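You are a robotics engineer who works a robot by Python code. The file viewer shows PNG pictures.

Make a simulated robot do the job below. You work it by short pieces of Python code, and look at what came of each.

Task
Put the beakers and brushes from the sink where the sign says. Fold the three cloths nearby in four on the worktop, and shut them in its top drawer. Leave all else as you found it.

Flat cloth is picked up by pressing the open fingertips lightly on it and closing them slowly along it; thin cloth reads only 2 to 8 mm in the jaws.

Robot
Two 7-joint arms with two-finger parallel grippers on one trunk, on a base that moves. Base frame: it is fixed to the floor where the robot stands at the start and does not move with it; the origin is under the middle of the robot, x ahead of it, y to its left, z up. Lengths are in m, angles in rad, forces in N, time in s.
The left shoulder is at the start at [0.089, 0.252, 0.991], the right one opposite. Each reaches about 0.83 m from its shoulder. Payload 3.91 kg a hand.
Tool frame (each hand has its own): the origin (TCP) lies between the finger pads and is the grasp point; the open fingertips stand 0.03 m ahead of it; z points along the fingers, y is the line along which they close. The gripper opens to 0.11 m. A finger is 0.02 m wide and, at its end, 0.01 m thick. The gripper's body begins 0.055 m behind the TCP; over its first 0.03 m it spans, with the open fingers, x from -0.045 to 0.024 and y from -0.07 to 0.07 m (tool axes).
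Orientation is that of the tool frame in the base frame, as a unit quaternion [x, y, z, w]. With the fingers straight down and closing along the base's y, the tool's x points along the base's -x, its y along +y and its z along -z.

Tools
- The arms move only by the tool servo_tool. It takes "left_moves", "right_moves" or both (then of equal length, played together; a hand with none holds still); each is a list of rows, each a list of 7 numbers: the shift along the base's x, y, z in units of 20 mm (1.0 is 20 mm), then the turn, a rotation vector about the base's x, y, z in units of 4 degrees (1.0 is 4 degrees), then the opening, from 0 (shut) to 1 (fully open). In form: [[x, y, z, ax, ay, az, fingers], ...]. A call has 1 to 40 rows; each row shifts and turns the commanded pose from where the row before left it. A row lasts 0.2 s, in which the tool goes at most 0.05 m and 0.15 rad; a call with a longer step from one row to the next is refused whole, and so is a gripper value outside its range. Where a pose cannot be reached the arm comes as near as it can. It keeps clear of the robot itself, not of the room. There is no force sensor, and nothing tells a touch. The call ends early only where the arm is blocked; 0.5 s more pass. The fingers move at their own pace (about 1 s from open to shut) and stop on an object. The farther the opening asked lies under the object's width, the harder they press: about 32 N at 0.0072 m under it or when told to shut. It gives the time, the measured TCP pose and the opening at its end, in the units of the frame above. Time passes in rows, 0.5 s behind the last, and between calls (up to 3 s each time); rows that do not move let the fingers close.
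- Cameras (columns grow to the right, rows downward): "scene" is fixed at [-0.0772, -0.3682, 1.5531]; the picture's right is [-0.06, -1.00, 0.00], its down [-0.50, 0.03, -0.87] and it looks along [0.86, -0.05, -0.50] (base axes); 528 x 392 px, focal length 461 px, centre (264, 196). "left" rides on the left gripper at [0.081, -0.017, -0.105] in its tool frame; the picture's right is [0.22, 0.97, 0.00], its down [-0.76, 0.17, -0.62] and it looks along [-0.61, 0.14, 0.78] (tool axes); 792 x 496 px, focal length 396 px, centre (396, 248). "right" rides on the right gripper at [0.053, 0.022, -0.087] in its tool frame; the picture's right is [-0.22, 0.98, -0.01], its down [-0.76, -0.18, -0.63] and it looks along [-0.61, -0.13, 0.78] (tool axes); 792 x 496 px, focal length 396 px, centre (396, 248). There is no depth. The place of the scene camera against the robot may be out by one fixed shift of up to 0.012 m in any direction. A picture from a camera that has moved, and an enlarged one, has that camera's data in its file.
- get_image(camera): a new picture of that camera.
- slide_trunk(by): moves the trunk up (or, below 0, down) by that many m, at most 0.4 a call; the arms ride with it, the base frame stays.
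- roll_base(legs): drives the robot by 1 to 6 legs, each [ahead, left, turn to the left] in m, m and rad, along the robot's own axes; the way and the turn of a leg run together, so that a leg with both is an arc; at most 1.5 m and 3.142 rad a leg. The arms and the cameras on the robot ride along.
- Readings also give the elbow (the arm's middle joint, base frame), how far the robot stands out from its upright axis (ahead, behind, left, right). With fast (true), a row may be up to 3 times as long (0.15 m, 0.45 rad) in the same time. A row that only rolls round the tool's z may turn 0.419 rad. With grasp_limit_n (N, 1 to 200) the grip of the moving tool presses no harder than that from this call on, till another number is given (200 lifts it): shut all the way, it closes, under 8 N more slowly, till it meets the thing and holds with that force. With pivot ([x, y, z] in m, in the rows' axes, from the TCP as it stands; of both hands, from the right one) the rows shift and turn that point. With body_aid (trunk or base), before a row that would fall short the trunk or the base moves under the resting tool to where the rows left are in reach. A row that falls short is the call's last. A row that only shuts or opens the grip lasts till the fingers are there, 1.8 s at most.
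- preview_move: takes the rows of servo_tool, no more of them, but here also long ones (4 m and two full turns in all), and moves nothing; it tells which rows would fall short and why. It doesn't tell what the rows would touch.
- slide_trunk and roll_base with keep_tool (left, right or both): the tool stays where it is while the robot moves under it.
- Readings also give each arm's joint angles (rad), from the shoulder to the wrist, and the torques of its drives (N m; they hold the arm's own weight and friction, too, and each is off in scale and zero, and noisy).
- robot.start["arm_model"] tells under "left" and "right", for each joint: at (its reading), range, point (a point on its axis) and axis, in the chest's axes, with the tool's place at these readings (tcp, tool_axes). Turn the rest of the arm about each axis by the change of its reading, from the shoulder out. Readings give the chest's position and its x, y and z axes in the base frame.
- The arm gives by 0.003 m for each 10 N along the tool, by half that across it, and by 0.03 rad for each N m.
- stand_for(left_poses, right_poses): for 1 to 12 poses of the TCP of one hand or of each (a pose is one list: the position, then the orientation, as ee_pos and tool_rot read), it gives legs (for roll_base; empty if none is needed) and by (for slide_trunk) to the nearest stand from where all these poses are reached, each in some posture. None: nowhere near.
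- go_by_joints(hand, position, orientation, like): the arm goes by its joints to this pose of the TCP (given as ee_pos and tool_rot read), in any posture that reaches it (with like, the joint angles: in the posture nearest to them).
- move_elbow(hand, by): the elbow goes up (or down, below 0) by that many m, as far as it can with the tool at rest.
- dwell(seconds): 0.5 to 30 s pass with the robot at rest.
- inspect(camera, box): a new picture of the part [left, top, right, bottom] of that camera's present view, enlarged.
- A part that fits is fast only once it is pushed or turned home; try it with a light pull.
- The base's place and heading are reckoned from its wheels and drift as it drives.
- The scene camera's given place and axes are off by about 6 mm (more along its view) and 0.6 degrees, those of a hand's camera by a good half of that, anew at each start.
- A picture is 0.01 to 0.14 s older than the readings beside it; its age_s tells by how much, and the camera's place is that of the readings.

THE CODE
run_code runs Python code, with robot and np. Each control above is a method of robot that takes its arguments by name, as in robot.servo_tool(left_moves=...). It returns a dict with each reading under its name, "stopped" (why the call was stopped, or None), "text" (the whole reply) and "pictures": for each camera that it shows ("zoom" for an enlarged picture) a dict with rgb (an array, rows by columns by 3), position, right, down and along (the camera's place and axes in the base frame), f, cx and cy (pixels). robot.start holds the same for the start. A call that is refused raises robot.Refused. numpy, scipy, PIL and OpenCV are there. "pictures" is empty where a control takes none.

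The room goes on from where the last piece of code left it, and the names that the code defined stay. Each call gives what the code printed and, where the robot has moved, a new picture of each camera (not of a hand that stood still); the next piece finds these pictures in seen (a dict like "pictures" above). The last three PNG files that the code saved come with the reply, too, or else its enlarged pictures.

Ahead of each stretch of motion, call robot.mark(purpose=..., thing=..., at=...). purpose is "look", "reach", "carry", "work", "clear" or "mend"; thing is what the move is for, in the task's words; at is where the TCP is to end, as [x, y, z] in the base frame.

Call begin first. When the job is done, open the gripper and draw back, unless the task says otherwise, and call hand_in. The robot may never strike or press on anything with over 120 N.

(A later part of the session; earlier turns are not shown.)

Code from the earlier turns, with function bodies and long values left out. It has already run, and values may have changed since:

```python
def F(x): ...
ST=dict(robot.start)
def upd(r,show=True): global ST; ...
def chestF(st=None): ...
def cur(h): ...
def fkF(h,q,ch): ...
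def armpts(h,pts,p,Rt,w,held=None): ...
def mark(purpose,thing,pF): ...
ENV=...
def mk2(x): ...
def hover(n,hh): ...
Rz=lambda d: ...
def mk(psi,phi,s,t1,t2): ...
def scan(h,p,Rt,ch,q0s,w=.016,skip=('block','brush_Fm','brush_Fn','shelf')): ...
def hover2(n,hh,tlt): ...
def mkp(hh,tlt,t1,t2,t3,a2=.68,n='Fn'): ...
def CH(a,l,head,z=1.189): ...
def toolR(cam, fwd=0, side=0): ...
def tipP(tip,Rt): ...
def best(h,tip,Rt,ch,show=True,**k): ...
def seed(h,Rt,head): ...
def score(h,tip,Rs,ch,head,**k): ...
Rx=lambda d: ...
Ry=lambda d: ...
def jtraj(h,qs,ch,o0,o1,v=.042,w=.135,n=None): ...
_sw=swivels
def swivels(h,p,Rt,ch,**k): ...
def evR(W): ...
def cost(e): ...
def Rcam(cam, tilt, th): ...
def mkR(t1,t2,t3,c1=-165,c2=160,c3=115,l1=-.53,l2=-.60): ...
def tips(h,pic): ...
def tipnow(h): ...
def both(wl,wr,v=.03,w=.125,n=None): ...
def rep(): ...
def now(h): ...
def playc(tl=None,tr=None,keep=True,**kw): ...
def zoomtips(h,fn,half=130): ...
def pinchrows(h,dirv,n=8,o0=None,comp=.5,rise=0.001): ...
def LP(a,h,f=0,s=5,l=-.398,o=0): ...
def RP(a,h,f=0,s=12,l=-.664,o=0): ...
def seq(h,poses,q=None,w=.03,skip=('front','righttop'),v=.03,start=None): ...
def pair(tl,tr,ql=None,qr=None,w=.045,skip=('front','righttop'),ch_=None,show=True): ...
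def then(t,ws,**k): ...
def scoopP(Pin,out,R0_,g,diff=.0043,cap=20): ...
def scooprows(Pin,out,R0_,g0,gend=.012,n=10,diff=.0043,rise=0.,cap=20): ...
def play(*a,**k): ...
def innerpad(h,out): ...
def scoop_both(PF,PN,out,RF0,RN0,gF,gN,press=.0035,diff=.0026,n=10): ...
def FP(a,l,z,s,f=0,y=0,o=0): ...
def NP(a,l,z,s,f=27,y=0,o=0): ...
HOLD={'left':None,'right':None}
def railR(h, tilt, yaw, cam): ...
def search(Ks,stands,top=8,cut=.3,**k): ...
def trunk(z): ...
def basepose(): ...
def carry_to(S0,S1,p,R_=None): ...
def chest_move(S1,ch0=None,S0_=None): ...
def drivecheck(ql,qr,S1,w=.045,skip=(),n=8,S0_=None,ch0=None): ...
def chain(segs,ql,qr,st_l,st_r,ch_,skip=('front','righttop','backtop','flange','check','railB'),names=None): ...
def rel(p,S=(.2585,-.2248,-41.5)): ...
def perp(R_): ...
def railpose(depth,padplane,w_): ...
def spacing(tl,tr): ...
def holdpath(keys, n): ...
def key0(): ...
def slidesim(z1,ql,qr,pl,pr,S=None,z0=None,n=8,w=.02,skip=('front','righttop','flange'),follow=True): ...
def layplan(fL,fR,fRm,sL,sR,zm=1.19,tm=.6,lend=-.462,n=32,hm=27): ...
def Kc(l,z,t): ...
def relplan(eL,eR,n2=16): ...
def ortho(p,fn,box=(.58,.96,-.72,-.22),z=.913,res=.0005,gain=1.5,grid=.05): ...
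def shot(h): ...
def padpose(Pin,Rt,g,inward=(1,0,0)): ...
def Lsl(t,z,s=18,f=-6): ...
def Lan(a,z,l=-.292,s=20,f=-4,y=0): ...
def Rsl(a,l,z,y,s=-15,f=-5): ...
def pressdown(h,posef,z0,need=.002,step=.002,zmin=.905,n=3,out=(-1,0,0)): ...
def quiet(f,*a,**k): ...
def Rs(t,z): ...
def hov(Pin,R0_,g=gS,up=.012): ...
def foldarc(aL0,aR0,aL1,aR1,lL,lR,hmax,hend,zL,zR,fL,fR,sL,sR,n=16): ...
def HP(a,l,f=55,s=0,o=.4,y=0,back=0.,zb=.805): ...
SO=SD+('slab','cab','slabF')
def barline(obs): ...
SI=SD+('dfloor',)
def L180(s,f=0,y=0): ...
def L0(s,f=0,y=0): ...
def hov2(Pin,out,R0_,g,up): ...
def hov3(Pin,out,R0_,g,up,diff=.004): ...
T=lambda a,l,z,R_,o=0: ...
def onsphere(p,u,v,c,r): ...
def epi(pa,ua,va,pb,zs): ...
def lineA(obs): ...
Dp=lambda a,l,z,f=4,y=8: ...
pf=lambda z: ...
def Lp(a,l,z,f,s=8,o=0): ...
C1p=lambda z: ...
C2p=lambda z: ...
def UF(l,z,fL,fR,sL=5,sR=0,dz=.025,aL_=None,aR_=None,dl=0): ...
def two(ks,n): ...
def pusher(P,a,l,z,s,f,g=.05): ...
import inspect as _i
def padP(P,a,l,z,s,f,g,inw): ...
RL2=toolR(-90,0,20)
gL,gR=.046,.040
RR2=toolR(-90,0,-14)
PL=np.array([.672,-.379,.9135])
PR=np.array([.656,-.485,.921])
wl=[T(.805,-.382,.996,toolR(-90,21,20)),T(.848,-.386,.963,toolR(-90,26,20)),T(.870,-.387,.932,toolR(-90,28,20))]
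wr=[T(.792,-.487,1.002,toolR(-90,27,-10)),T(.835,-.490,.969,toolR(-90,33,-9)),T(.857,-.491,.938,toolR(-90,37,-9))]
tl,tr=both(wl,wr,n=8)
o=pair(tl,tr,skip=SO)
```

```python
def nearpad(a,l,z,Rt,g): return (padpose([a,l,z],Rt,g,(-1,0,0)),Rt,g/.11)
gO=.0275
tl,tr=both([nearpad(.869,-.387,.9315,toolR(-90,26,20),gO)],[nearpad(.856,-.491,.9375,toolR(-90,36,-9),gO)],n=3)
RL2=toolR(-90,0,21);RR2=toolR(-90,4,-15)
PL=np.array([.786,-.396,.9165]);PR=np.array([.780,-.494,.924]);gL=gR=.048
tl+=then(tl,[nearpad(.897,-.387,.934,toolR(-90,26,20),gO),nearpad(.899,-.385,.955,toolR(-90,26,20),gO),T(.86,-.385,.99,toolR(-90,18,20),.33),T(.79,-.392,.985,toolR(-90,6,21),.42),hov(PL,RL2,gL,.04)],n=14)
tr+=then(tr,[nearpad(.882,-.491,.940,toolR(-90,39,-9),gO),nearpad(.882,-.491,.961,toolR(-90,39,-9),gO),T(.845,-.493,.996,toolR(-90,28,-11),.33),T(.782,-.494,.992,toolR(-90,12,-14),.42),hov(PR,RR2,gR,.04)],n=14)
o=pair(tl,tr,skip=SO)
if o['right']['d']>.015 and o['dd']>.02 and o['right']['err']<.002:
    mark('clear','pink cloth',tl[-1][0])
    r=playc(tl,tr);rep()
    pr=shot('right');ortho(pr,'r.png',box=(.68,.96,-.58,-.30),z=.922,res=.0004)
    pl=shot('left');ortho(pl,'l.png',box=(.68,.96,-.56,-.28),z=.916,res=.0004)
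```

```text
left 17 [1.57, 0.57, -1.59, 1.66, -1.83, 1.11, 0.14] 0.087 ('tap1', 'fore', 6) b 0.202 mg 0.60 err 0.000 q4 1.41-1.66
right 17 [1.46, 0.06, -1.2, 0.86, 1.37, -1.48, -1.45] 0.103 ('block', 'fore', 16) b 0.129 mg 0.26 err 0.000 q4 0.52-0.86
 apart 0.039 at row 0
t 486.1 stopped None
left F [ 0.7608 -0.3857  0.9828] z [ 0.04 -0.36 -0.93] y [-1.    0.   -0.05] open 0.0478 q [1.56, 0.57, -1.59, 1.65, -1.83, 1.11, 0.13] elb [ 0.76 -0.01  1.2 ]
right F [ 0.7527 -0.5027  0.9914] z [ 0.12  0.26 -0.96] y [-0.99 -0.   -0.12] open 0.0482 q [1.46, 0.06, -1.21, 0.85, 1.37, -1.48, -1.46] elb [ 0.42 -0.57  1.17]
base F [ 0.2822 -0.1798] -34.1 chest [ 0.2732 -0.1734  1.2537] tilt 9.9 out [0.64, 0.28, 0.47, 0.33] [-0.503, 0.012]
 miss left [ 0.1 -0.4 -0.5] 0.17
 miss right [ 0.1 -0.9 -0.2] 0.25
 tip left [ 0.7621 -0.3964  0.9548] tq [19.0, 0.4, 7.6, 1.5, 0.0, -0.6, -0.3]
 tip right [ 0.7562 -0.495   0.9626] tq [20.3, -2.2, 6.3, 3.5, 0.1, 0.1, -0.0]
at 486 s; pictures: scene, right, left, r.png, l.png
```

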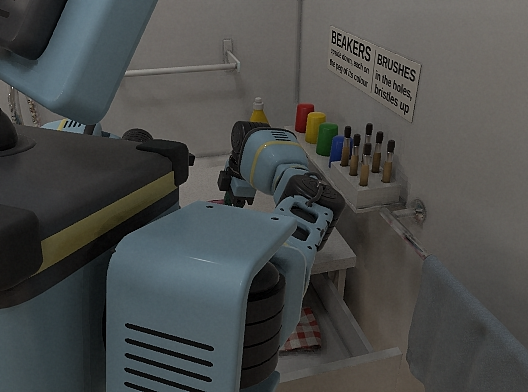

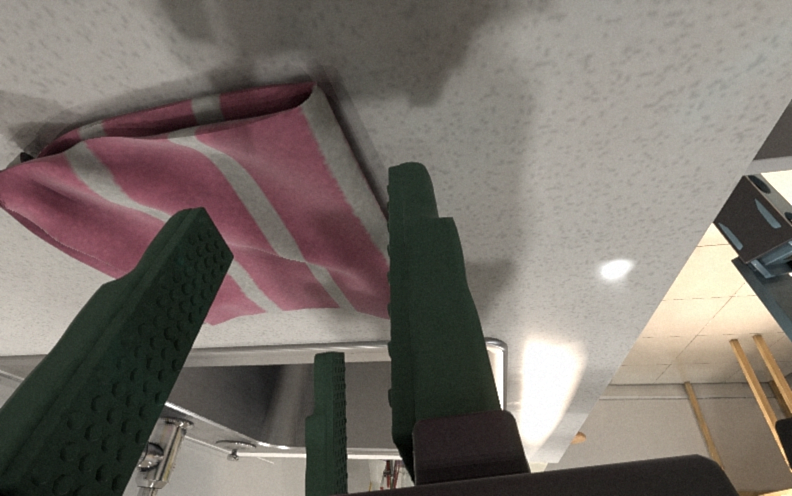

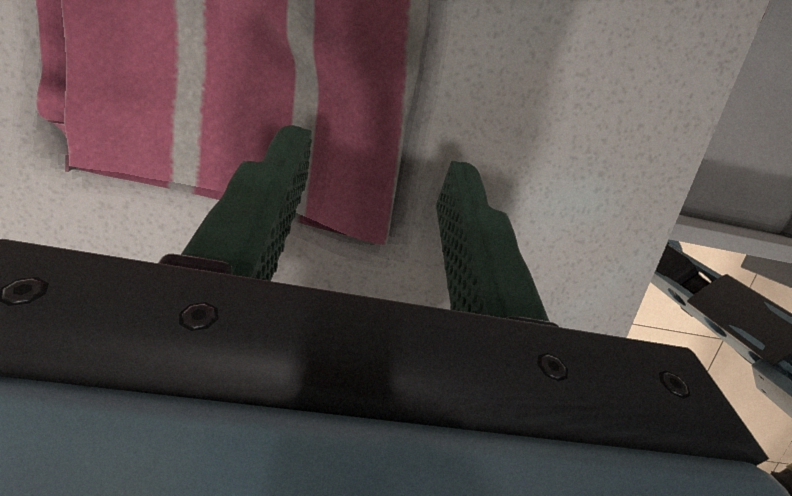

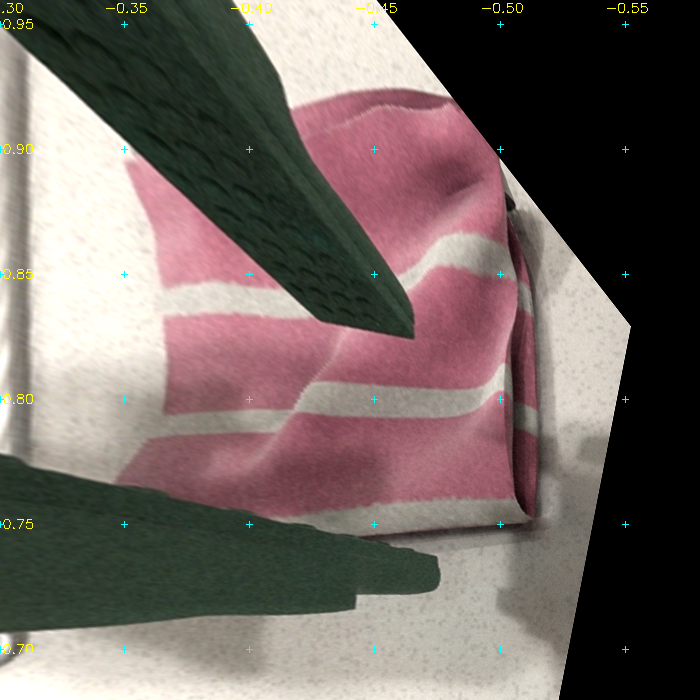

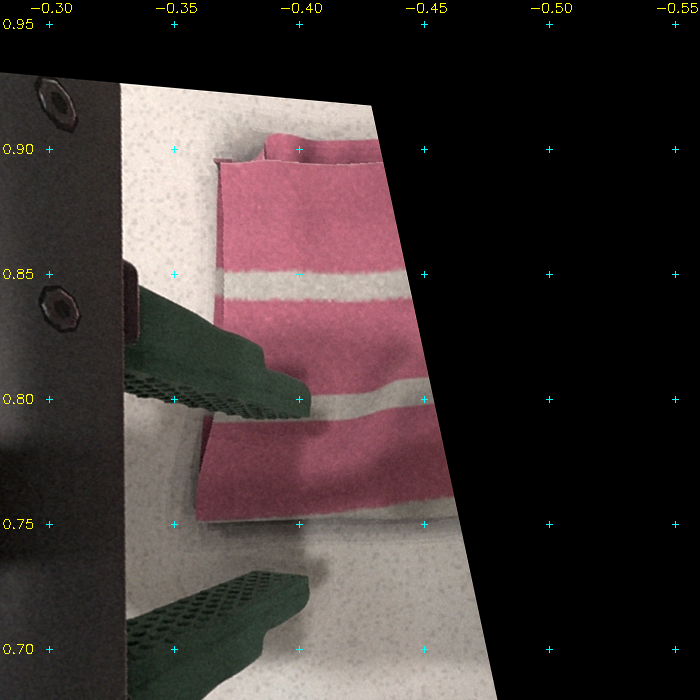

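```python
print(SI,{k:v for k,v in ENV.items() if k in('dfront','dL','dR','dfloor','towel','slab','cab')})
PL=np.array([.791,-.396,.9165]);PR=np.array([.791,-.494,.924]);gL=gR=.050
def plan_in(lc,sL,sR,fe,a_end=.487,zc=.803,fm=0,sp=.098,show=True):
    k0=(np.array([.787,-.445,.9205]),np.degrees(np.arctan2(.098,0)),sp,toolR(-90,14,21),toolR(-90,18,-15))
    ks=[k0,(np.array([.76,-.448,.975]),90,sp,toolR(-90,10,22),toolR(-90,12,-14)),
        (np.array([.67,-.48,1.035]),90,sp,toolR(-90,4,(21+sL)/2+1),toolR(-90,5,(sR-15)/2+1)),
        (np.array([.565,lc+.01,1.0]),90,sp,toolR(-90,fm,sL),toolR(-90,fm,sR)),
        (np.array([.565,lc,.90]),90,sp,toolR(-90,fm,sL),toolR(-90,fm,sR)),
        (np.array([.53,lc,.835]),90,sp,toolR(-90,(fm+fe)/2,sL),toolR(-90,(fm+fe)/2,sR)),
        (np.array([a_end,lc,zc]),90,sp,toolR(-90,fe,sL),toolR(-90,fe,sR)),
        (np.array([a_end-.035,lc,zc+.005]),90,sp,toolR(-90,fe-5,sL),toolR(-90,fe-5,sR))]
    tl,tr=holdpath(ks,28);return pair(tl,tr,skip=SI,show=show)
for lc,sL,sR,fe in((-.555,28,-5,-5),(-.565,33,0,-5),(-.565,38,5,-5),(-.545,30,-3,-12),(-.555,24,-10,-12)):
    print(lc,sL,sR,fe);plan_in(lc,sL,sR,fe)
```

```text
('front', 'righttop', 'flange', 'floor', 'lefttop', 'dfloor') {'towel': ('b', [0.13, 0.39, -0.8, -0.752, 0.83, 1.09]), 'slab': ('b', [0.603, 1.23, -0.765, -0.258, 0.868, 0.912]), 'cab': ('b', [0.644, 1.23, -0.765, 0.25, 0, 0.87]), 'dfront': ('b', [0.352, 0.374, -0.755, -0.345, 0.73, 0.875]), 'dL': ('b', [0.36, 0.64, -0.4, -0.38, 0.74, 0.85]), 'dR': ('b', [0.36, 0.64, -0.72, -0.702, 0.74, 0.845]), 'dfloor': ('b', [0.36, 0.64, -0.738, -0.36, 0.73, 0.77])}
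-0.555 28 -5 -5
left 28 [1.19, 0.02, -1.76, 1.55, -2.35, 0.91, 0.8] 0.003 ('slab', 'hand', 19) b 0.116 mg 0.42 err 0.000 q4 1.53-1.89
right 28 [1.1, 0.79, -1.37, 1.69, 1.23, -1.5, -1.27] -0.010 ('towel', 'elbow', 27) b 0.143 mg 0.28 err 0.000 q4 0.88-1.69
 apart 0.045 at row 20
-0.565 33 0 -5
left 28 [1.14, 0.04, -1.74, 1.56, -2.46, 0.86, 0.83] 0.002 ('slab', 'hand', 19) b 0.112 mg 0.38 err 0.000 q4 1.54-1.92
right 28 [1.13, 0.79, -1.42, 1.71, 1.16, -1.51, -1.23] -0.011 ('towel', 'elbow', 27) b 0.143 mg 0.27 err 0.000 q4 0.88-1.71
 apart 0.046 at row 0
-0.565 38 5 -5
left 28 [1.08, 0.07, -1.72, 1.59, -2.61, 0.82, 0.87] 0.002 ('slab', 'hand', 19) b 0.107 mg 0.24 err 0.000 q4 1.57-1.95
right 28 [1.15, 0.78, -1.48, 1.75, 1.09, -1.53, -1.16] -0.010 ('towel', 'elbow', 27) b 0.143 mg 0.25 err 0.000 q4 0.88-1.75
 apart 0.046 at row 0
-0.545 30 -3 -12
left 28 [1.15, 0.1, -1.73, 1.59, -2.28, 0.81, 0.75] 0.003 ('slab', 'hand', 19) b 0.120 mg 0.50 err 0.000 q4 1.57-1.92
right 28 [1.14, 0.71, -1.42, 1.63, 1.25, -1.61, -1.23] -0.003 ('towel', 'elbow', 27) b 0.143 mg 0.27 err 0.000 q4 0.88-1.72
 apart 0.046 at row 0
-0.555 24 -10 -12
left 28 [1.2, 0.02, -1.73, 1.48, -2.11, 0.87, 0.64] 0.002 ('slab', 'hand', 19) b 0.118 mg 0.42 err 0.000 q4 1.46-1.86
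right 28 [1.11, 0.72, -1.35, 1.54, 1.34, -1.6, -1.35] -0.004 ('towel', 'elbow', 27) b 0.143 mg 0.29 err 0.000 q4 0.88-1.65
 apart 0.043 at row 27
at 486 s; pictures: none, as the robot has not moved
```

```python
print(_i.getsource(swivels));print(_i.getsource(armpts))
def plan_in2(lc,sL,sR,fe,a0=.45,a_end=.555,zc=.806,fm=10,sp=.098,show=True,qr=None):
    k0=(np.array([.787,-.445,.9205]),90,sp,toolR(-90,14,21),toolR(-90,18,-15))
    ks=[k0,(np.array([.76,-.448,.975]),90,sp,toolR(-90,10,22),toolR(-90,12,-14)),
        (np.array([.66,-.48,1.035]),90,sp,toolR(-90,8,(21+sL)/2+1),toolR(-90,8,(sR-15)/2+1)),
        (np.array([a0+.04,lc+.01,1.0]),90,sp,toolR(-90,fm,sL),toolR(-90,fm,sR)),
        (np.array([a0,lc,.90]),90,sp,toolR(-90,fm,sL),toolR(-90,fm,sR)),
        (np.array([a0+.04,lc,.845]),90,sp,toolR(-90,(fm+fe)/2,sL),toolR(-90,(fm+fe)/2,sR)),
        (np.array([a_end,lc,zc]),90,sp,toolR(-90,fe,sL),toolR(-90,fe,sR))]
    tl,tr=holdpath(ks,28);return pair(tl,tr,skip=SI,show=show,qr=qr)
for lc,sL,sR,fe,fm in((-.545,28,-5,25,0),(-.555,33,0,25,-10)):
    o=plan_in2(lc,sL,sR,fe,fm=fm)
o=plan_in(-.545,30,-3,-12,show=False)
for q in o['right']['qs'][[0,8,14,20,24,27]]:print(q.round(2),np.round(fkF('right',q,chestF())[2],3).tolist())
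```

```text
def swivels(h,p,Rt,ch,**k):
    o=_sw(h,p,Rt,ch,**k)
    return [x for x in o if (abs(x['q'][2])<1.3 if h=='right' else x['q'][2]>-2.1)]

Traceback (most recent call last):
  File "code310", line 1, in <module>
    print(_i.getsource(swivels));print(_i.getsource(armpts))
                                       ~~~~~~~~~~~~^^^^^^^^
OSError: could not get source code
at 486 s; pictures: none, as the robot has not moved
```

```python
def plan_in2(lc,sL,sR,fe,a0=.45,a_end=.555,zc=.806,fm=10,sp=.098,show=True,qr=None):
    k0=(np.array([.787,-.445,.9205]),90,sp,toolR(-90,14,21),toolR(-90,18,-15))
    ks=[k0,(np.array([.76,-.448,.975]),90,sp,toolR(-90,10,22),toolR(-90,12,-14)),
        (np.array([.66,-.48,1.035]),90,sp,toolR(-90,8,(21+sL)/2+1),toolR(-90,8,(sR-15)/2+1)),
        (np.array([a0+.04,lc+.01,1.0]),90,sp,toolR(-90,fm,sL),toolR(-90,fm,sR)),
        (np.array([a0,lc,.90]),90,sp,toolR(-90,fm,sL),toolR(-90,fm,sR)),
        (np.array([a0+.04,lc,.845]),90,sp,toolR(-90,(fm+fe)/2,sL),toolR(-90,(fm+fe)/2,sR)),
        (np.array([a_end,lc,zc]),90,sp,toolR(-90,fe,sL),toolR(-90,fe,sR))]
    tl,tr=holdpath(ks,28);return pair(tl,tr,skip=SI,show=show,qr=qr)
for lc,sL,sR,fe,fm in((-.545,28,-5,25,0),(-.555,33,0,25,-10)):
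    o=plan_in2(lc,sL,sR,fe,fm=fm)
o=plan_in(-.545,30,-3,-12,show=False)
for q in o['right']['qs'][[0,8,14,20,24,27]]:print(q.round(2),np.round(fkF('right',q,chestF())[2],3).tolist())
Rt=toolR(-90,-15,-3);p=tipP(np.array([.46,-.594,.806]),Rt)
for x in _sw('right',p,Rt,chestF(),skip=SI):print({k:(np.round(v,3).tolist() if not isinstance(v,(str,tuple)) else v) for k,v in x.items()})
```

```text
left 28 [1.36, -0.05, -2.02, 1.56, -2.68, 1.2, 0.97] 0.011 ('slab', 'hand', 0) b 0.104 mg 0.18 err 0.000 q4 1.56-1.96
right 28 [0.95, 0.83, -1.27, 1.76, 0.94, -0.93, -1.25] -0.016 ('towel', 'elbow', 22) b 0.143 mg 0.29 err 0.000 q4 0.88-2.03
 apart 0.045 at row 21
left 28 [1.29, -0.01, -1.97, 1.56, -2.82, 1.16, 0.94] 0.011 ('slab', 'hand', 0) b 0.119 mg 0.04 err 0.000 q4 1.56-1.97
right 28 [0.99, 0.83, -1.33, 1.78, 0.83, -0.95, -1.14] -0.016 ('towel', 'elbow', 23) b 0.143 mg 0.13 err 0.000 q4 0.88-1.93
 apart 0.046 at row 0
[ 1.38  0.07 -1.2   0.88  1.31 -1.26 -1.5 ] [[0.188, -0.335, 1.25], [0.149, -0.393, 1.25], [0.222, -0.451, 1.215], [0.413, -0.567, 1.143], [0.514, -0.579, 1.13], [0.721, -0.55, 1.134], [0.737, -0.536, 1.083]]
[ 1.51  0.36 -1.2   1.41  1.4  -1.68 -1.18] [[0.188, -0.335, 1.25], [0.149, -0.393, 1.25], [0.204, -0.473, 1.229], [0.359, -0.645, 1.186], [0.46, -0.635, 1.202], [0.649, -0.56, 1.252], [0.653, -0.553, 1.198]]
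[ 1.42  0.64 -1.23  1.71  1.38 -1.72 -1.15] [[0.188, -0.335, 1.25], [0.149, -0.393, 1.25], [0.178, -0.485, 1.225], [0.275, -0.692, 1.168], [0.376, -0.679, 1.178], [0.565, -0.597, 1.214], [0.565, -0.594, 1.159]]
[ 1.24  0.62 -1.34  1.57  1.23 -1.54 -1.25] [[0.188, -0.335, 1.25], [0.149, -0.393, 1.25], [0.175, -0.481, 1.211], [0.266, -0.676, 1.117], [0.366, -0.672, 1.098], [0.564, -0.605, 1.083], [0.561, -0.603, 1.028]]
[ 1.14  0.66 -1.41  1.56  1.21 -1.54 -1.26] [[0.188, -0.335, 1.25], [0.149, -0.393, 1.25], [0.169, -0.48, 1.206], [0.243, -0.674, 1.096], [0.34, -0.67, 1.062], [0.534, -0.605, 1.018], [0.522, -0.603, 0.964]]
[ 1.14  0.71 -1.42  1.63  1.25 -1.61 -1.23] [[0.188, -0.335, 1.25], [0.149, -0.393, 1.25], [0.164, -0.482, 1.207], [0.228, -0.681, 1.099], [0.324, -0.674, 1.064], [0.516, -0.605, 1.018], [0.5, -0.603, 0.966]]
{'q': [1.669, 0.599, -2.203, 1.624, 1.639, -1.118, -1.171], 'el': [0.292, -0.692, 1.211], 'mg': 0.363, 'd': 0.034, 'wl': ('towel', 'fore'), 'b': 0.21, 'sc': 0.961}
{'q': [1.745, 0.546, -2.329, 1.624, 1.723, -1.029, -1.183], 'el': [0.308, -0.687, 1.23], 'mg': 0.237, 'd': 0.041, 'wl': ('railR', 'fore'), 'b': 0.203, 'sc': 0.788}
{'q': [1.585, 0.642, -2.071, 1.624, 1.561, -1.205, -1.169], 'el': [0.278, -0.696, 1.192], 'mg': 0.495, 'd': 0.024, 'wl': ('towel', 'fore'), 'b': 0.215, 'sc': 0.688}
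{'q': [0.842, 0.614, -0.98, 1.624, 0.978, -1.822, -1.357], 'el': [0.211, -0.642, 1.036], 'mg': 0.185, 'd': 0.035, 'wl': ('towel', 'elbow'), 'b': 0.181, 'sc': 0.618}
{'q': [0.926, 0.653, -1.11, 1.624, 1.062, -1.75, -1.312], 'el': [0.215, -0.656, 1.055], 'mg': 0.257, 'd': 0.021, 'wl': ('towel', 'elbow'), 'b': 0.193, 'sc': 0.597}
{'q': [1.495, 0.675, -1.936, 1.624, 1.488, -1.289, -1.173], 'el': [0.265, -0.697, 1.172], 'mg': 0.63, 'd': 0.017, 'wl': ('towel', 'fore'), 'b': 0.218, 'sc': 0.475}
{'q': [1.812, 0.484, -2.449, 1.624, 1.815, -0.94, -1.204], 'el': [0.324, -0.678, 1.248], 'mg': 0.117, 'd': 0.049, 'wl': ('railR', 'fore'), 'b': 0.194, 'sc': 0.389}
{'q': [0.765, 0.565, -0.855, 1.624, 0.887, -1.891, -1.41], 'el': [0.209, -0.626, 1.018], 'mg': 0.116, 'd': 0.051, 'wl': ('towel', 'elbow'), 'b': 0.167, 'sc': 0.387}
{'q': [1.401, 0.698, -1.798, 1.624, 1.419, -1.37, -1.183], 'el': [0.253, -0.695, 1.152], 'mg': 0.637, 'd': 0.009, 'wl': ('towel', 'elbow'), 'b': 0.219, 'sc': 0.264}
{'q': [1.016, 0.683, -1.244, 1.624, 1.14, -1.676, -1.274], 'el': [0.22, -0.668, 1.074], 'mg': 0.331, 'd': 0.009, 'wl': ('towel', 'elbow'), 'b': 0.202, 'sc': 0.257}
{'q': [0.697, 0.508, -0.737, 1.624, 0.789, -1.956, -1.473], 'el': [0.209, -0.608, 1.001], 'mg': 0.051, 'd': 0.063, 'wl': ('dfront', 'fore'), 'b': 0.15, 'sc': 0.169}
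{'q': [0.657, 0.465, -0.661, 1.624, 0.717, -1.997, -1.52], 'el': [0.21, -0.595, 0.991], 'mg': 0.01, 'd': 0.057, 'wl': ('dfront', 'fore'), 'b': 0.138, 'sc': 0.033}
{'q': [1.866, 0.418, -2.556, 1.624, 1.912, -0.856, -1.236], 'el': [0.34, -0.667, 1.263], 'mg': 0.01, 'd': 0.056, 'wl': ('railR', 'fore'), 'b': 0.184, 'sc': 0.033}
{'q': [1.11, 0.702, -1.381, 1.624, 1.213, -1.602, -1.243], 'el': [0.226, -0.678, 1.093], 'mg': 0.405, 'd': -0.001, 'wl': ('towel', 'elbow'), 'b': 0.209, 'sc': -0.021}
{'q': [1.304, 0.709, -1.659, 1.624, 1.351, -1.449, -1.198], 'el': [0.243, -0.691, 1.132], 'mg': 0.558, 'd': -0.001, 'wl': ('towel', 'elbow'), 'b': 0.218, 'sc': -0.029}
{'q': [1.207, 0.711, -1.52, 1.624, 1.283, -1.526, -1.218], 'el': [0.234, -0.686, 1.113], 'mg': 0.481, 'd': -0.005, 'wl': ('towel', 'elbow'), 'b': 0.215, 'sc': -0.137}
at 486 s; pictures: none, as the robot has not moved
```

```python
def keys_in(lc,sL,sR,fe,a_end=.492,zc=.803,fm=3,sp=.098,k0=None,ad=.562):
    k0=k0 or (np.array([.787,-.445,.9205]),90,sp,toolR(-90,14,21),toolR(-90,18,-15))
    return [k0,(np.array([k0[0][0]-.03,-.448,.972]),90,sp,toolR(-90,14,22),toolR(-90,17,-14)),
        (np.array([.665,-.475,1.02]),90,sp,toolR(-90,12,(21+sL)/2+1),toolR(-90,14,(sR-15)/2+1)),
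        (np.array([ad,lc+.012,.99]),90,sp,toolR(-90,fm+6,sL),toolR(-90,fm+8,sR)),
        (np.array([ad-.002,lc,.895]),90,sp,toolR(-90,fm+3,sL),toolR(-90,fm+3,sR)),
        (np.array([(ad+a_end)/2+.003,lc,.835]),90,sp,toolR(-90,(fm+fe)/2,sL),toolR(-90,(fm+fe)/2,sR)),
        (np.array([a_end,lc,zc]),90,sp,toolR(-90,fe,sL),toolR(-90,fe,sR))]
qn=np.array(ST['right_joint angles']);pn,Rn,_=now('right')
sw=sorted(_sw('right',pn,Rn,chestF(),skip=SI),key=lambda x:x['q'][2])
print(np.round(F(np.array(ST['right_elbow'])),3) if 'right_elbow' in ST else [k for k in ST])
for x in sw:
    if -1.25<x['q'][2]<-.6:
        print('START',np.round(x['q'],2),np.round(x['el'],3))
        for lc,sL,sR,fe in((-.54,26,-6,-3),):
            ks=keys_in(lc,sL,sR,fe);ks.append((ks[-1][0]+[-.03,0,.006],90,.098,toolR(-90,fe-6,sL),toolR(-90,fe-6,sR)))
            tl,tr=holdpath(ks,28);pair(tl,tr,qr=x['q'],skip=SI)
```

```text
[ 0.422 -0.567  1.167]
START [ 1.43  0.04 -1.12  0.85  1.29 -1.52 -1.46] [ 0.422 -0.561  1.159]
left 28 [1.2, 0.05, -1.76, 1.6, -2.33, 0.95, 0.78] 0.009 ('slab', 'hand', 19) b 0.121 mg 0.45 err 0.000 q4 1.58-1.96
right 28 [1.02, 0.75, -1.26, 1.7, 1.18, -1.55, -1.27] -0.005 ('towel', 'elbow', 17) b 0.141 mg 0.39 err 0.000 q4 0.90-1.87
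 apart 0.042 at row 15
START [ 1.38  0.01 -0.99  0.85  1.16 -1.58 -1.48] [ 0.423 -0.553  1.147]
left 28 [1.2, 0.05, -1.76, 1.6, -2.33, 0.95, 0.78] 0.009 ('slab', 'hand', 19) b 0.121 mg 0.45 err 0.000 q4 1.58-1.96
right 28 [0.89, 0.71, -1.08, 1.7, 1.09, -1.65, -1.31] -0.002 ('towel', 'elbow', 14) b 0.136 mg 0.28 err 0.000 q4 0.90-1.87
 apart 0.042 at row 15
START [ 1.33 -0.02 -0.86  0.85  1.04 -1.63 -1.51] [ 0.424 -0.543  1.136]
left 28 [1.2, 0.05, -1.76, 1.6, -2.33, 0.95, 0.78] 0.009 ('slab', 'hand', 19) b 0.121 mg 0.45 err 0.000 q4 1.58-1.96
right 28 [0.78, 0.66, -0.91, 1.7, 0.99, -1.75, -1.37] 0.008 ('slab', 'hand', 0) b 0.131 mg 0.16 err 0.000 q4 0.90-1.87
 apart 0.042 at row 15
START [ 1.29 -0.06 -0.73  0.85  0.91 -1.68 -1.54] [ 0.426 -0.532  1.126]
left 28 [1.2, 0.05, -1.76, 1.6, -2.33, 0.95, 0.78] 0.009 ('slab', 'hand', 19) b 0.121 mg 0.45 err 0.000 q4 1.58-1.96
right 28 [0.68, 0.58, -0.74, 1.7, 0.88, -1.84, -1.44] 0.008 ('slab', 'hand', 0) b 0.125 mg 0.04 err 0.000 q4 0.90-1.87
 apart 0.042 at row 15
START [ 1.26 -0.1  -0.61  0.85  0.77 -1.73 -1.58] [ 0.428 -0.52   1.119]
left 28 [1.2, 0.05, -1.76, 1.6, -2.33, 0.95, 0.78] 0.009 ('slab', 'hand', 19) b 0.121 mg 0.45 err 0.000 q4 1.58-1.96
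right 28 [0.68, 0.58, -0.73, 1.7, 0.88, -1.85, -1.45] 0.008 ('slab', 'hand', 0) b 0.119 mg 0.04 err 0.000 q4 0.90-1.87
 apart 0.042 at row 15
at 486 s; pictures: none, as the robot has not moved
```

```python
SI2=SI+('slab',)
def keys_in(lc,sL,sR,fe,a_end=.492,zc=.803,fm=3,sp=.098,k0=None,ad=.560):
    k0=k0 or (np.array([.787,-.445,.9205]),90,sp,toolR(-90,14,21),toolR(-90,18,-15))
    return [k0,(np.array([k0[0][0]-.03,-.448,.972]),90,sp,toolR(-90,14,22),toolR(-90,17,-14)),
        (np.array([.665,-.47,1.02]),90,sp,toolR(-90,12,(21+sL)/2+1),toolR(-90,14,(sR-15)/2+1)),
        (np.array([ad,lc+.016,.99]),90,sp,toolR(-90,fm+6,sL),toolR(-90,fm+8,sR)),
        (np.array([ad-.002,lc,.895]),90,sp,toolR(-90,fm+3,sL),toolR(-90,fm+3,sR)),
        (np.array([(ad+a_end)/2+.003,lc,.835]),90,sp,toolR(-90,(fm+fe)/2,sL),toolR(-90,(fm+fe)/2,sR)),
        (np.array([a_end,lc,zc]),90,sp,toolR(-90,fe,sL),toolR(-90,fe,sR))]
for x in sw:
    if -1.0<x['q'][2]<-.8 or -2.1<x['q'][2]<-1.6:
        print('START',np.round(x['q'],2),np.round(x['el'],3))
        for lc,sL,sR,fe in((-.54,26,-6,-3),):
            ks=keys_in(lc,sL,sR,fe);ks.append((ks[-1][0]+[-.03,0,.006],90,.098,toolR(-90,fe-6,sL),toolR(-90,fe-6,sR)))
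            tl,tr=holdpath(ks,28);pair(tl,tr,qr=x['q'],skip=SI2)
```

```text
START [ 1.8   0.04 -2.03  0.85  2.19 -1.13 -1.53] [ 0.433 -0.568  1.255]
left 28 [1.2, 0.05, -1.76, 1.6, -2.33, 0.95, 0.78] 0.016 ('dL', 'hand', 25) b 0.121 mg 0.45 err 0.000 q4 1.58-1.98
right 28 [1.86, 0.52, -2.51, 1.7, 1.82, -0.79, -1.21] 0.046 ('railR', 'fore', 26) b 0.144 mg 0.06 err 0.000 q4 0.90-1.89
 apart 0.042 at row 15
START [ 1.75  0.06 -1.9   0.85  2.06 -1.17 -1.5 ] [ 0.43  -0.573  1.242]
left 28 [1.2, 0.05, -1.76, 1.6, -2.33, 0.95, 0.78] 0.016 ('dL', 'hand', 25) b 0.121 mg 0.45 err 0.000 q4 1.58-1.98
right 28 [1.77, 0.61, -2.34, 1.7, 1.69, -0.92, -1.18] 0.033 ('towel', 'fore', 25) b 0.147 mg 0.23 err 0.000 q4 0.90-1.89
 apart 0.042 at row 15
START [ 1.7   0.07 -1.78  0.85  1.92 -1.23 -1.47] [ 0.428 -0.576  1.228]
left 28 [1.2, 0.05, -1.76, 1.6, -2.33, 0.95, 0.78] 0.016 ('dL', 'hand', 25) b 0.121 mg 0.45 err 0.000 q4 1.58-1.98
right 28 [1.66, 0.68, -2.16, 1.7, 1.59, -1.04, -1.17] 0.024 ('towel', 'fore', 25) b 0.149 mg 0.40 err 0.000 q4 0.90-1.89
 apart 0.042 at row 15
START [ 1.64  0.08 -1.65  0.85  1.8  -1.28 -1.46] [ 0.426 -0.577  1.214]
left 28 [1.2, 0.05, -1.76, 1.6, -2.33, 0.95, 0.78] 0.016 ('dL', 'hand', 25) b 0.121 mg 0.45 err 0.000 q4 1.58-1.98
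right 28 [1.54, 0.73, -1.98, 1.7, 1.5, -1.15, -1.17] 0.014 ('towel', 'fore', 25) b 0.150 mg 0.51 err 0.000 q4 0.90-1.89
 apart 0.042 at row 15
START [ 1.38  0.01 -0.99  0.85  1.16 -1.58 -1.48] [ 0.423 -0.553  1.147]
left 28 [1.2, 0.05, -1.76, 1.6, -2.33, 0.95, 0.78] 0.016 ('dL', 'hand', 25) b 0.121 mg 0.45 err 0.000 q4 1.58-1.98
right 28 [0.89, 0.71, -1.08, 1.7, 1.09, -1.65, -1.31] -0.002 ('towel', 'elbow', 14) b 0.136 mg 0.27 err 0.000 q4 0.90-1.89
 apart 0.042 at row 15
START [ 1.33 -0.02 -0.86  0.85  1.04 -1.63 -1.51] [ 0.424 -0.543  1.136]
left 28 [1.2, 0.05, -1.76, 1.6, -2.33, 0.95, 0.78] 0.016 ('dL', 'hand', 25) b 0.121 mg 0.45 err 0.000 q4 1.58-1.98
right 28 [0.78, 0.66, -0.91, 1.7, 0.99, -1.75, -1.37] 0.017 ('towel', 'elbow', 14) b 0.131 mg 0.15 err 0.000 q4 0.90-1.89
 apart 0.042 at row 15
at 486 s; pictures: none, as the robot has not moved
```

```python
mark('reach','pink cloth spine',np.array([.766,-.494,.95]))
upd(robot.move_elbow(hand='right',by=.068))
RR2=toolR(-90,6,-15)
PL=np.array([.791,-.396,.9165]);PR=np.array([.791,-.494,.924]);gL=gR=.050;dS=.005
tl,tr=both([hov3(PL,(-1,0,0),RL2,gL,.015,dS),hov3(PL,(-1,0,0),RL2,gL,0,dS)],[hov3(PR,(-1,0,0),RR2,gR,.015,dS),hov3(PR,(-1,0,0),RR2,gR,0,dS)],n=5)
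o=pair(tl,tr,skip=SO)
if o['dd']>.02:
    r=playc(tl,tr);rep()
    zl=zoomtips('left','zl.png',170);zr=zoomtips('right','zr.png',170)
```

```text
t 487.6 stopped None
left F [ 0.7609 -0.3856  0.9827] z [ 0.04 -0.36 -0.93] y [-1.   -0.   -0.05] open 0.0478 q [1.56, 0.57, -1.59, 1.65, -1.83, 1.11, 0.13] elb [ 0.76 -0.01  1.2 ]
right F [ 0.753  -0.5022  0.9912] z [ 0.11  0.26 -0.96] y [-0.99 -0.01 -0.12] open 0.0482 q [1.71, 0.07, -1.81, 0.85, 1.96, -1.21, -1.48] elb [ 0.43 -0.58  1.23]
base F [ 0.2821 -0.1798] -34.1 chest [ 0.2733 -0.1734  1.2535] tilt 9.9 out [0.64, 0.28, 0.47, 0.33] [-0.503, 0.012]
left 5 [1.51, 0.55, -1.63, 1.63, -1.94, 1.05, 0.16] 0.110 ('tap1', 'elbow', 0) b 0.201 mg 0.86 err 0.000 q4 1.63-1.66
right 5 [1.64, 0.07, -1.82, 0.84, 1.92, -1.08, -1.51] 0.100 ('block', 'fore', 4) b 0.145 mg 0.47 err 0.000 q4 0.84-0.87
 apart 0.043 at row 1
t 489.2 stopped None
left F [ 0.7635 -0.3854  0.9423] z [ 0.08 -0.36 -0.93] y [-1.    0.   -0.09] open 0.0498 q [1.5, 0.55, -1.62, 1.62, -1.93, 1.05, 0.15] elb [ 0.75 -0.01  1.18]
right F [ 0.7608 -0.5029  0.9522] z [ 0.19  0.25 -0.95] y [-0.98 -0.   -0.2 ] open 0.0499 q [1.63, 0.07, -1.8, 0.84, 1.9, -1.1, -1.52] elb [ 0.43 -0.57  1.21]
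base F [ 0.2822 -0.1798] -34.1 chest [ 0.2731 -0.1733  1.2536] tilt 9.9 out [0.64, 0.28, 0.47, 0.33] [-0.503, 0.012]
 miss left [-0.  -0.2  0.2] 0.37
 miss right [ 0.4 -1.2  2.1] 0.34
 tip left [ 0.7659 -0.3962  0.9144] tq [18.9, 1.0, 6.7, 2.7, -0.0, -0.6, -0.3]
 tip right [ 0.7665 -0.4953  0.9237] tq [18.0, -1.3, 5.2, 0.1, -0.0, 0.1, -0.0]
at 489 s; pictures: scene, right, left, zl.png, zr.png
```

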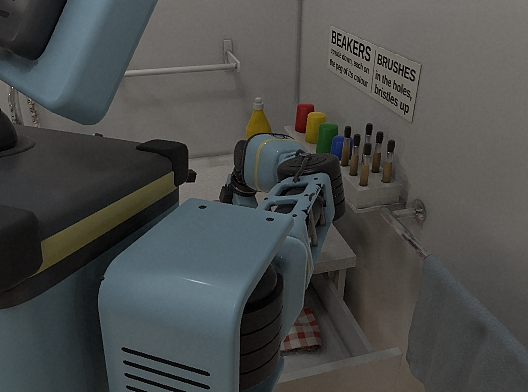

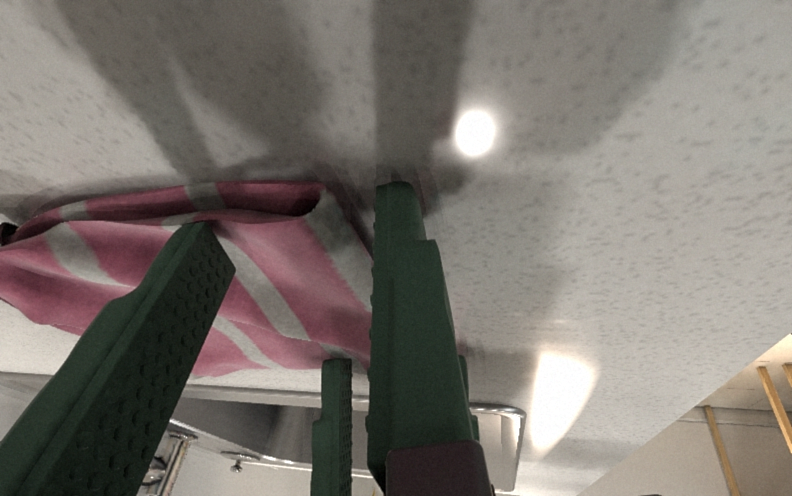

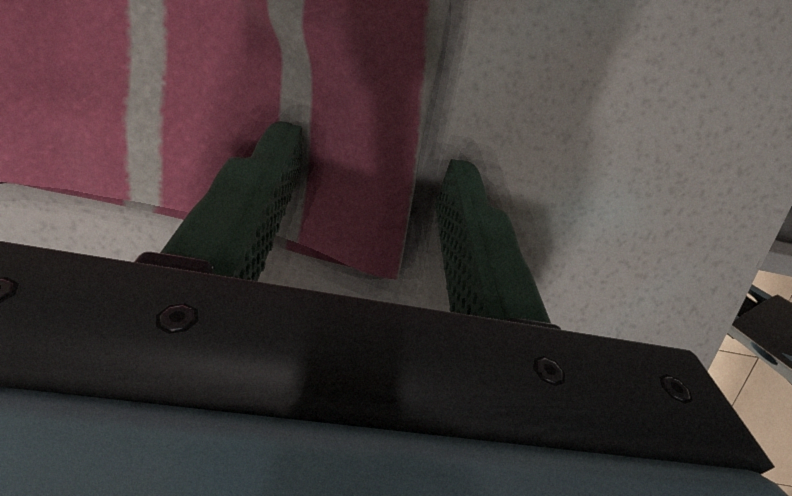

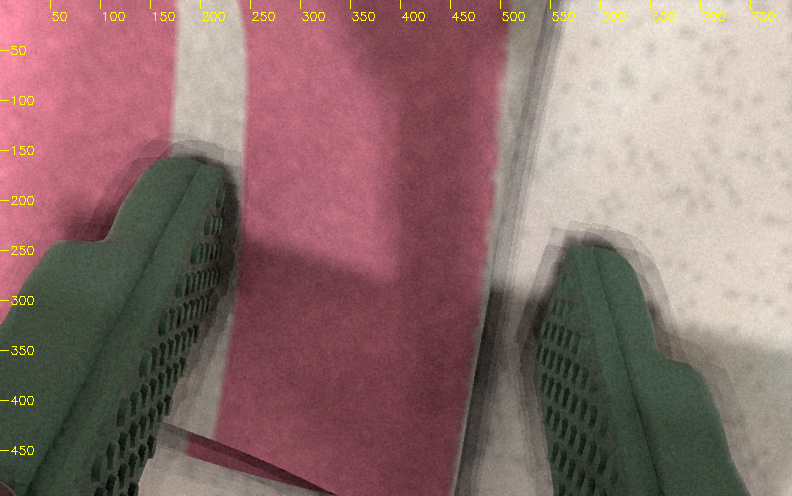

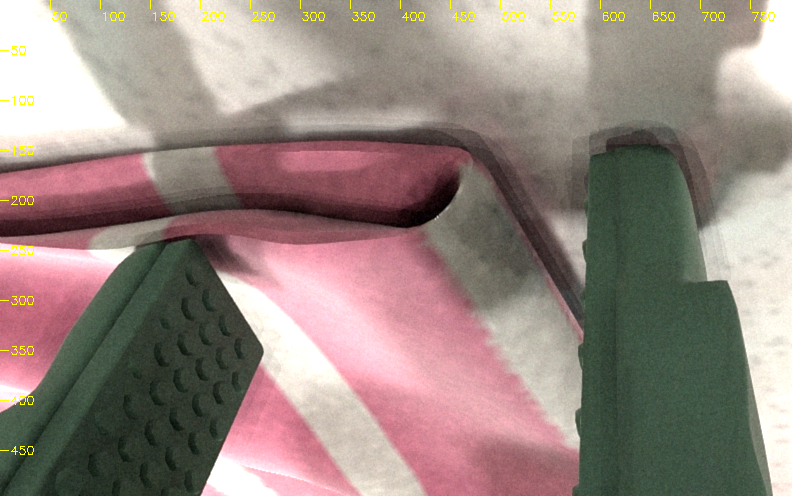

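```python
RR2=toolR(-90,0,-15);PL[2]=.9158;PR[2]=.9238
tl,tr=both([hov3(PL,(-1,0,0),RL2,gL,-.0022,dS)],[hov3(PR,(-1,0,0),RR2,gR,-.0022,dS)],n=2)
r=playc(tl,tr,show=False)
ml=cur('left')[0][2]-HOLD['left'][0][2];mr=cur('right')[0][2]-HOLD['right'][0][2];print(ml,mr)
PL[2]+=np.clip(ml-.0022,-.001,.002);PR[2]+=np.clip(mr-.0022,-.001,.002)
tl,tr=scoop_both(PL,PR,(-1,0,0),RL2,RR2,gL,gR,press=.0027,diff=dS)
mark('work','pink cloth spine',tl[-1][0])
r=playc(tl,tr);rep()
zl=zoomtips('left','zl.png',150);zr=zoomtips('right','zr.png',150)
```

```text
0.002927719668716855 0.00036152627398300385
t 497.7 stopped None
left F [ 0.7749 -0.3851  0.9428] z [ 0.31 -0.36 -0.88] y [-0.94 -0.   -0.34] open 0.0082 q [1.52, 0.54, -1.69, 1.7, -2.25, 1.1, 0.31] elb [ 0.75 -0.02  1.18]
right F [ 0.7765 -0.5029  0.9487] z [ 0.33  0.25 -0.91] y [-0.94 -0.   -0.34] open 0.0066 q [1.63, 0.11, -1.83, 0.91, 1.87, -0.91, -1.51] elb [ 0.42 -0.58  1.2 ]
base F [ 0.2821 -0.1798] -34.1 chest [ 0.2716 -0.173   1.2533] tilt 9.9 out [0.65, 0.28, 0.46, 0.34] [-0.503, 0.012]
 miss left [-2.7  0.2  3.5] 0.37
 miss right [-0.9 -1.2  2.2] 0.5
 tip left [ 0.7844 -0.3959  0.9165] tq [16.8, 1.5, 5.6, -0.6, -0.7, -0.4, -0.3]
 tip right [ 0.7864 -0.4954  0.9214] tq [18.4, -1.8, 6.2, -0.1, -0.1, 1.1, -0.0]
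at 498 s; pictures: scene, right, left, zl.png, zr.png
```

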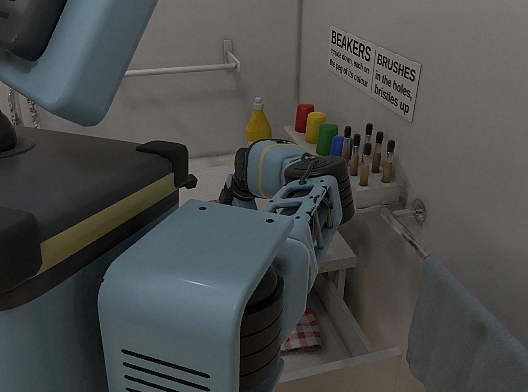

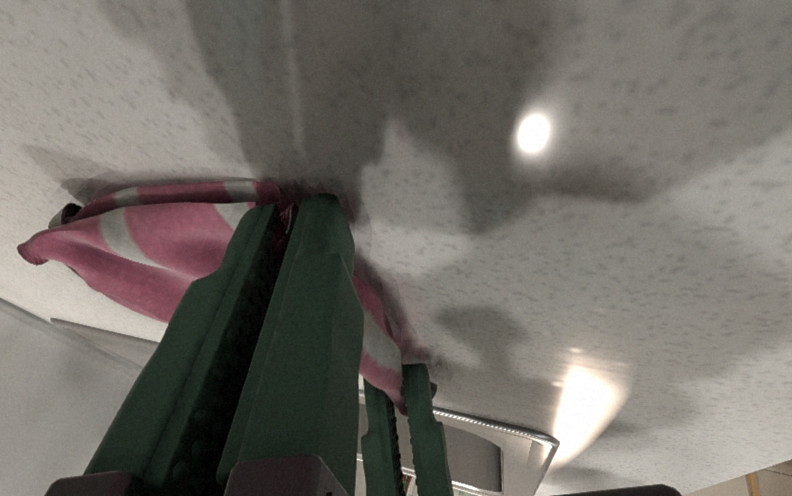

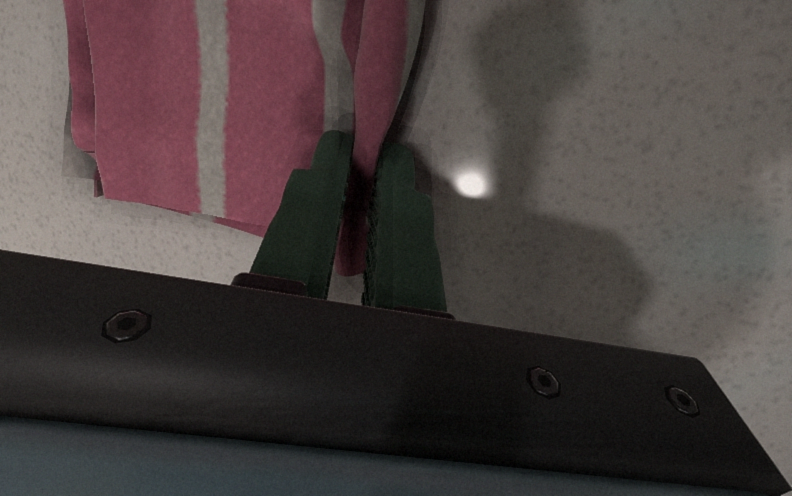

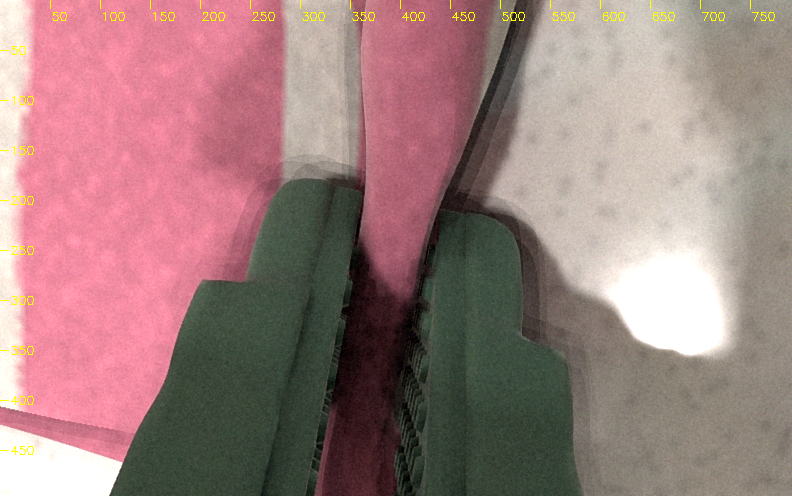

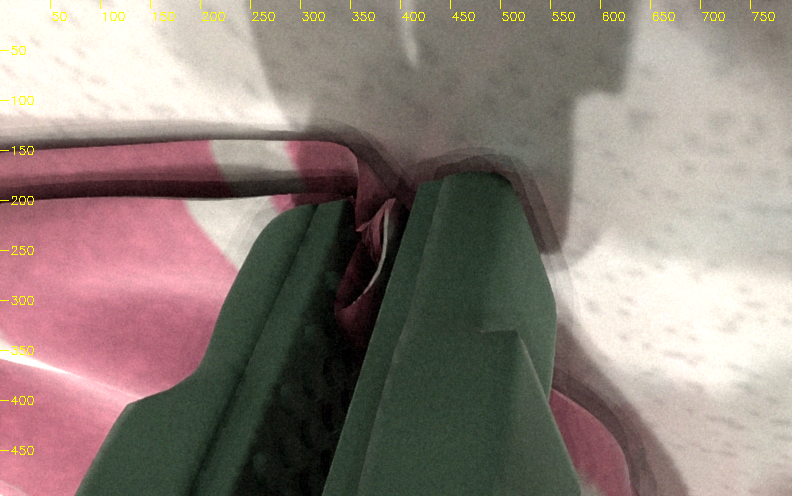

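```python
k0=key0();print(k0[:3])
sp=k0[2]
ks=[k0,(k0[0]+[-.006,0,.02],90,sp,toolR(-90,17,21),toolR(-90,19,-15)),(np.array([.765,-.447,.968]),90,sp,toolR(-90,14,22),toolR(-90,17,-14))]
tl,tr=holdpath(ks,5)
mark('carry','pink cloth',tl[-1][0])
r=playc(tl,tr);rep()
zl=zoomtips('left','zl.png',200);zr=zoomtips('right','zr.png',200)
```

```text
(array([ 0.78724123, -0.445     ,  0.91609578]), np.float64(90.0), np.float64(0.09820051680390585))
t 499.8 stopped None
left F [ 0.7587 -0.3867  0.9949] z [ 0.23 -0.37 -0.9 ] y [-0.97 -0.   -0.24] open 0.008 q [1.6, 0.56, -1.63, 1.77, -2.07, 1.16, 0.28] elb [ 0.76 -0.01  1.2 ]
right F [ 0.7566 -0.5042  0.9952] z [ 0.29  0.24 -0.93] y [-0.96  0.   -0.3 ] open 0.0064 q [1.73, 0.19, -1.82, 1.08, 1.86, -1.0, -1.39] elb [ 0.41 -0.61  1.24]
base F [ 0.2822 -0.1798] -34.1 chest [ 0.2737 -0.1737  1.2533] tilt 10.0 out [0.64, 0.28, 0.47, 0.37] [-0.503, 0.012]
 miss left [ 0.5 -0.  -0.1] 0.22
 miss right [ 0.2 -0.8 -0.6] 0.24
 tip left [ 0.7655 -0.3978  0.9679] tq [18.3, -0.2, 7.7, 1.1, -0.1, -0.5, -0.4]
 tip right [ 0.7653 -0.497   0.9674] tq [21.0, 0.1, 7.6, 0.0, -0.1, 0.4, 0.0]
at 500 s; pictures: scene, right, left, zl.png, zr.png
```

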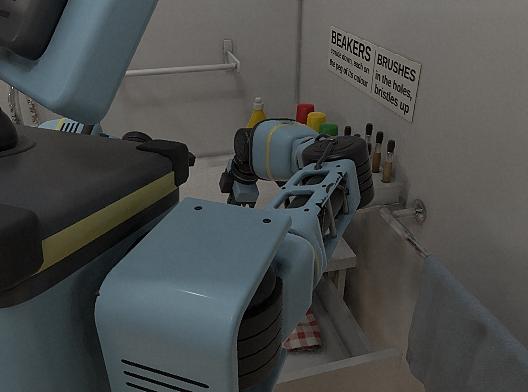

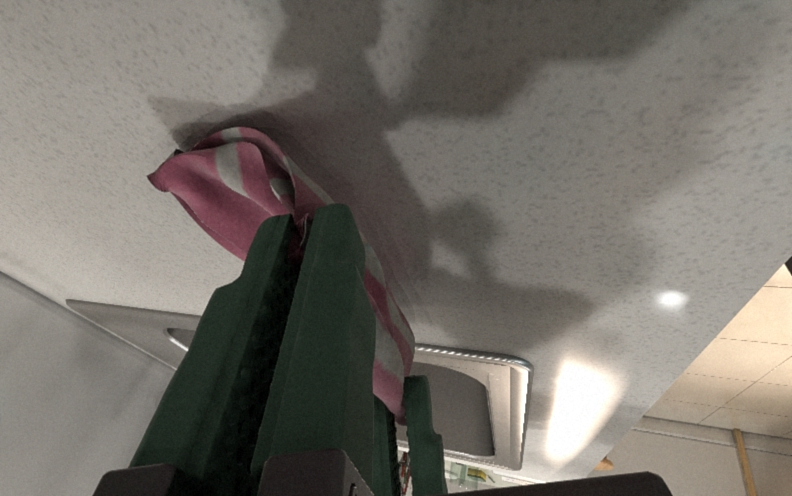

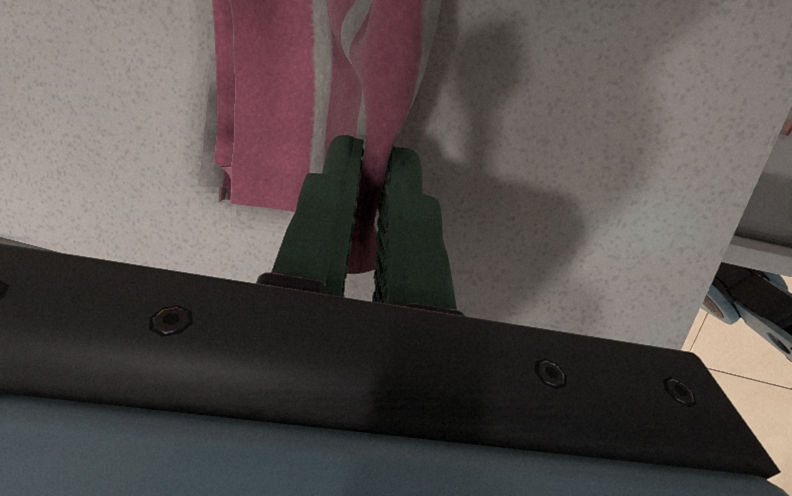

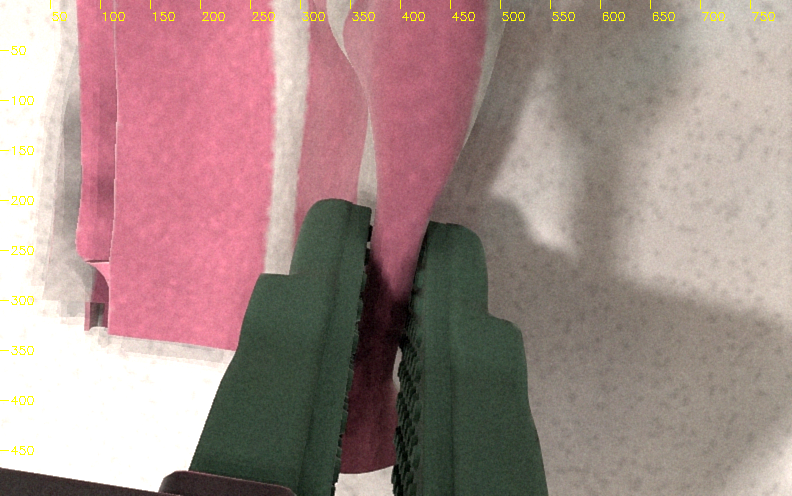

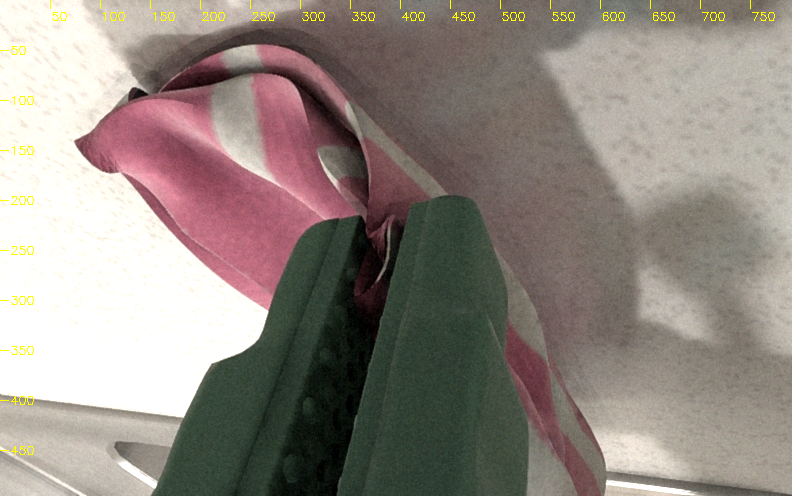

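```python
KI=keys_in(-.54,26,-6,-3,sp=sp)
ks=[key0(),KI[2],KI[3],(np.array([.558,-.535,.935]),90,sp,toolR(-90,7,26),toolR(-90,8,-6))]
tl,tr=holdpath(ks,13);o=pair(tl,tr,skip=SI)
if o['right']['d']>.01 and o['left']['d']>.005:
    mark('carry','pink cloth',tl[-1][0])
    r=playc(tl,tr);rep()
    pr=shot('right');ortho(pr,'r.png',box=(.36,.68,-.72,-.38),z=.782,res=.0005,gain=1.8)
```

```text
left 13 [1.49, 0.15, -1.67, 1.81, -2.25, 1.24, 0.76] 0.028 ('slab', 'hand', 12) b 0.140 mg 0.53 err 0.000 q4 1.81-1.98
right 13 [1.88, 0.71, -2.05, 1.8, 1.62, -0.99, -1.13] 0.032 ('slab', 'hand', 12) b 0.159 mg 0.51 err 0.000 q4 1.19-1.89
 apart 0.042 at row 11
t 503.7 stopped None
left F [ 0.5543 -0.473   0.9616] z [ 0.11 -0.44 -0.89] y [-0.99  0.   -0.12] open 0.008 q [1.48, 0.16, -1.67, 1.81, -2.26, 1.24, 0.76] elb [ 0.71 -0.14  1.16]
right F [ 0.5546 -0.5884  0.9646] z [ 0.14  0.1  -0.99] y [-0.99 -0.   -0.14] open 0.0066 q [1.89, 0.7, -2.07, 1.8, 1.63, -0.99, -1.13] elb [ 0.26 -0.71  1.27]
base F [ 0.2822 -0.1798] -34.1 chest [ 0.2739 -0.1739  1.253 ] tilt 10.1 out [0.51, 0.28, 0.33, 0.53] [-0.503, 0.012]
 miss left [-0.5 -0.3 -0.2] 0.24
 miss right [ 0.7 -1.1  0.1] 0.18
 tip left [ 0.5575 -0.4863  0.9349] tq [16.8, -1.8, 7.7, 2.6, -0.3, -0.6, -0.3]
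 tip right [ 0.5587 -0.5853  0.935 ] tq [15.8, -0.5, 8.3, 0.5, -0.0, 0.1, -0.0]
at 504 s; pictures: scene, right, left, r.png
```

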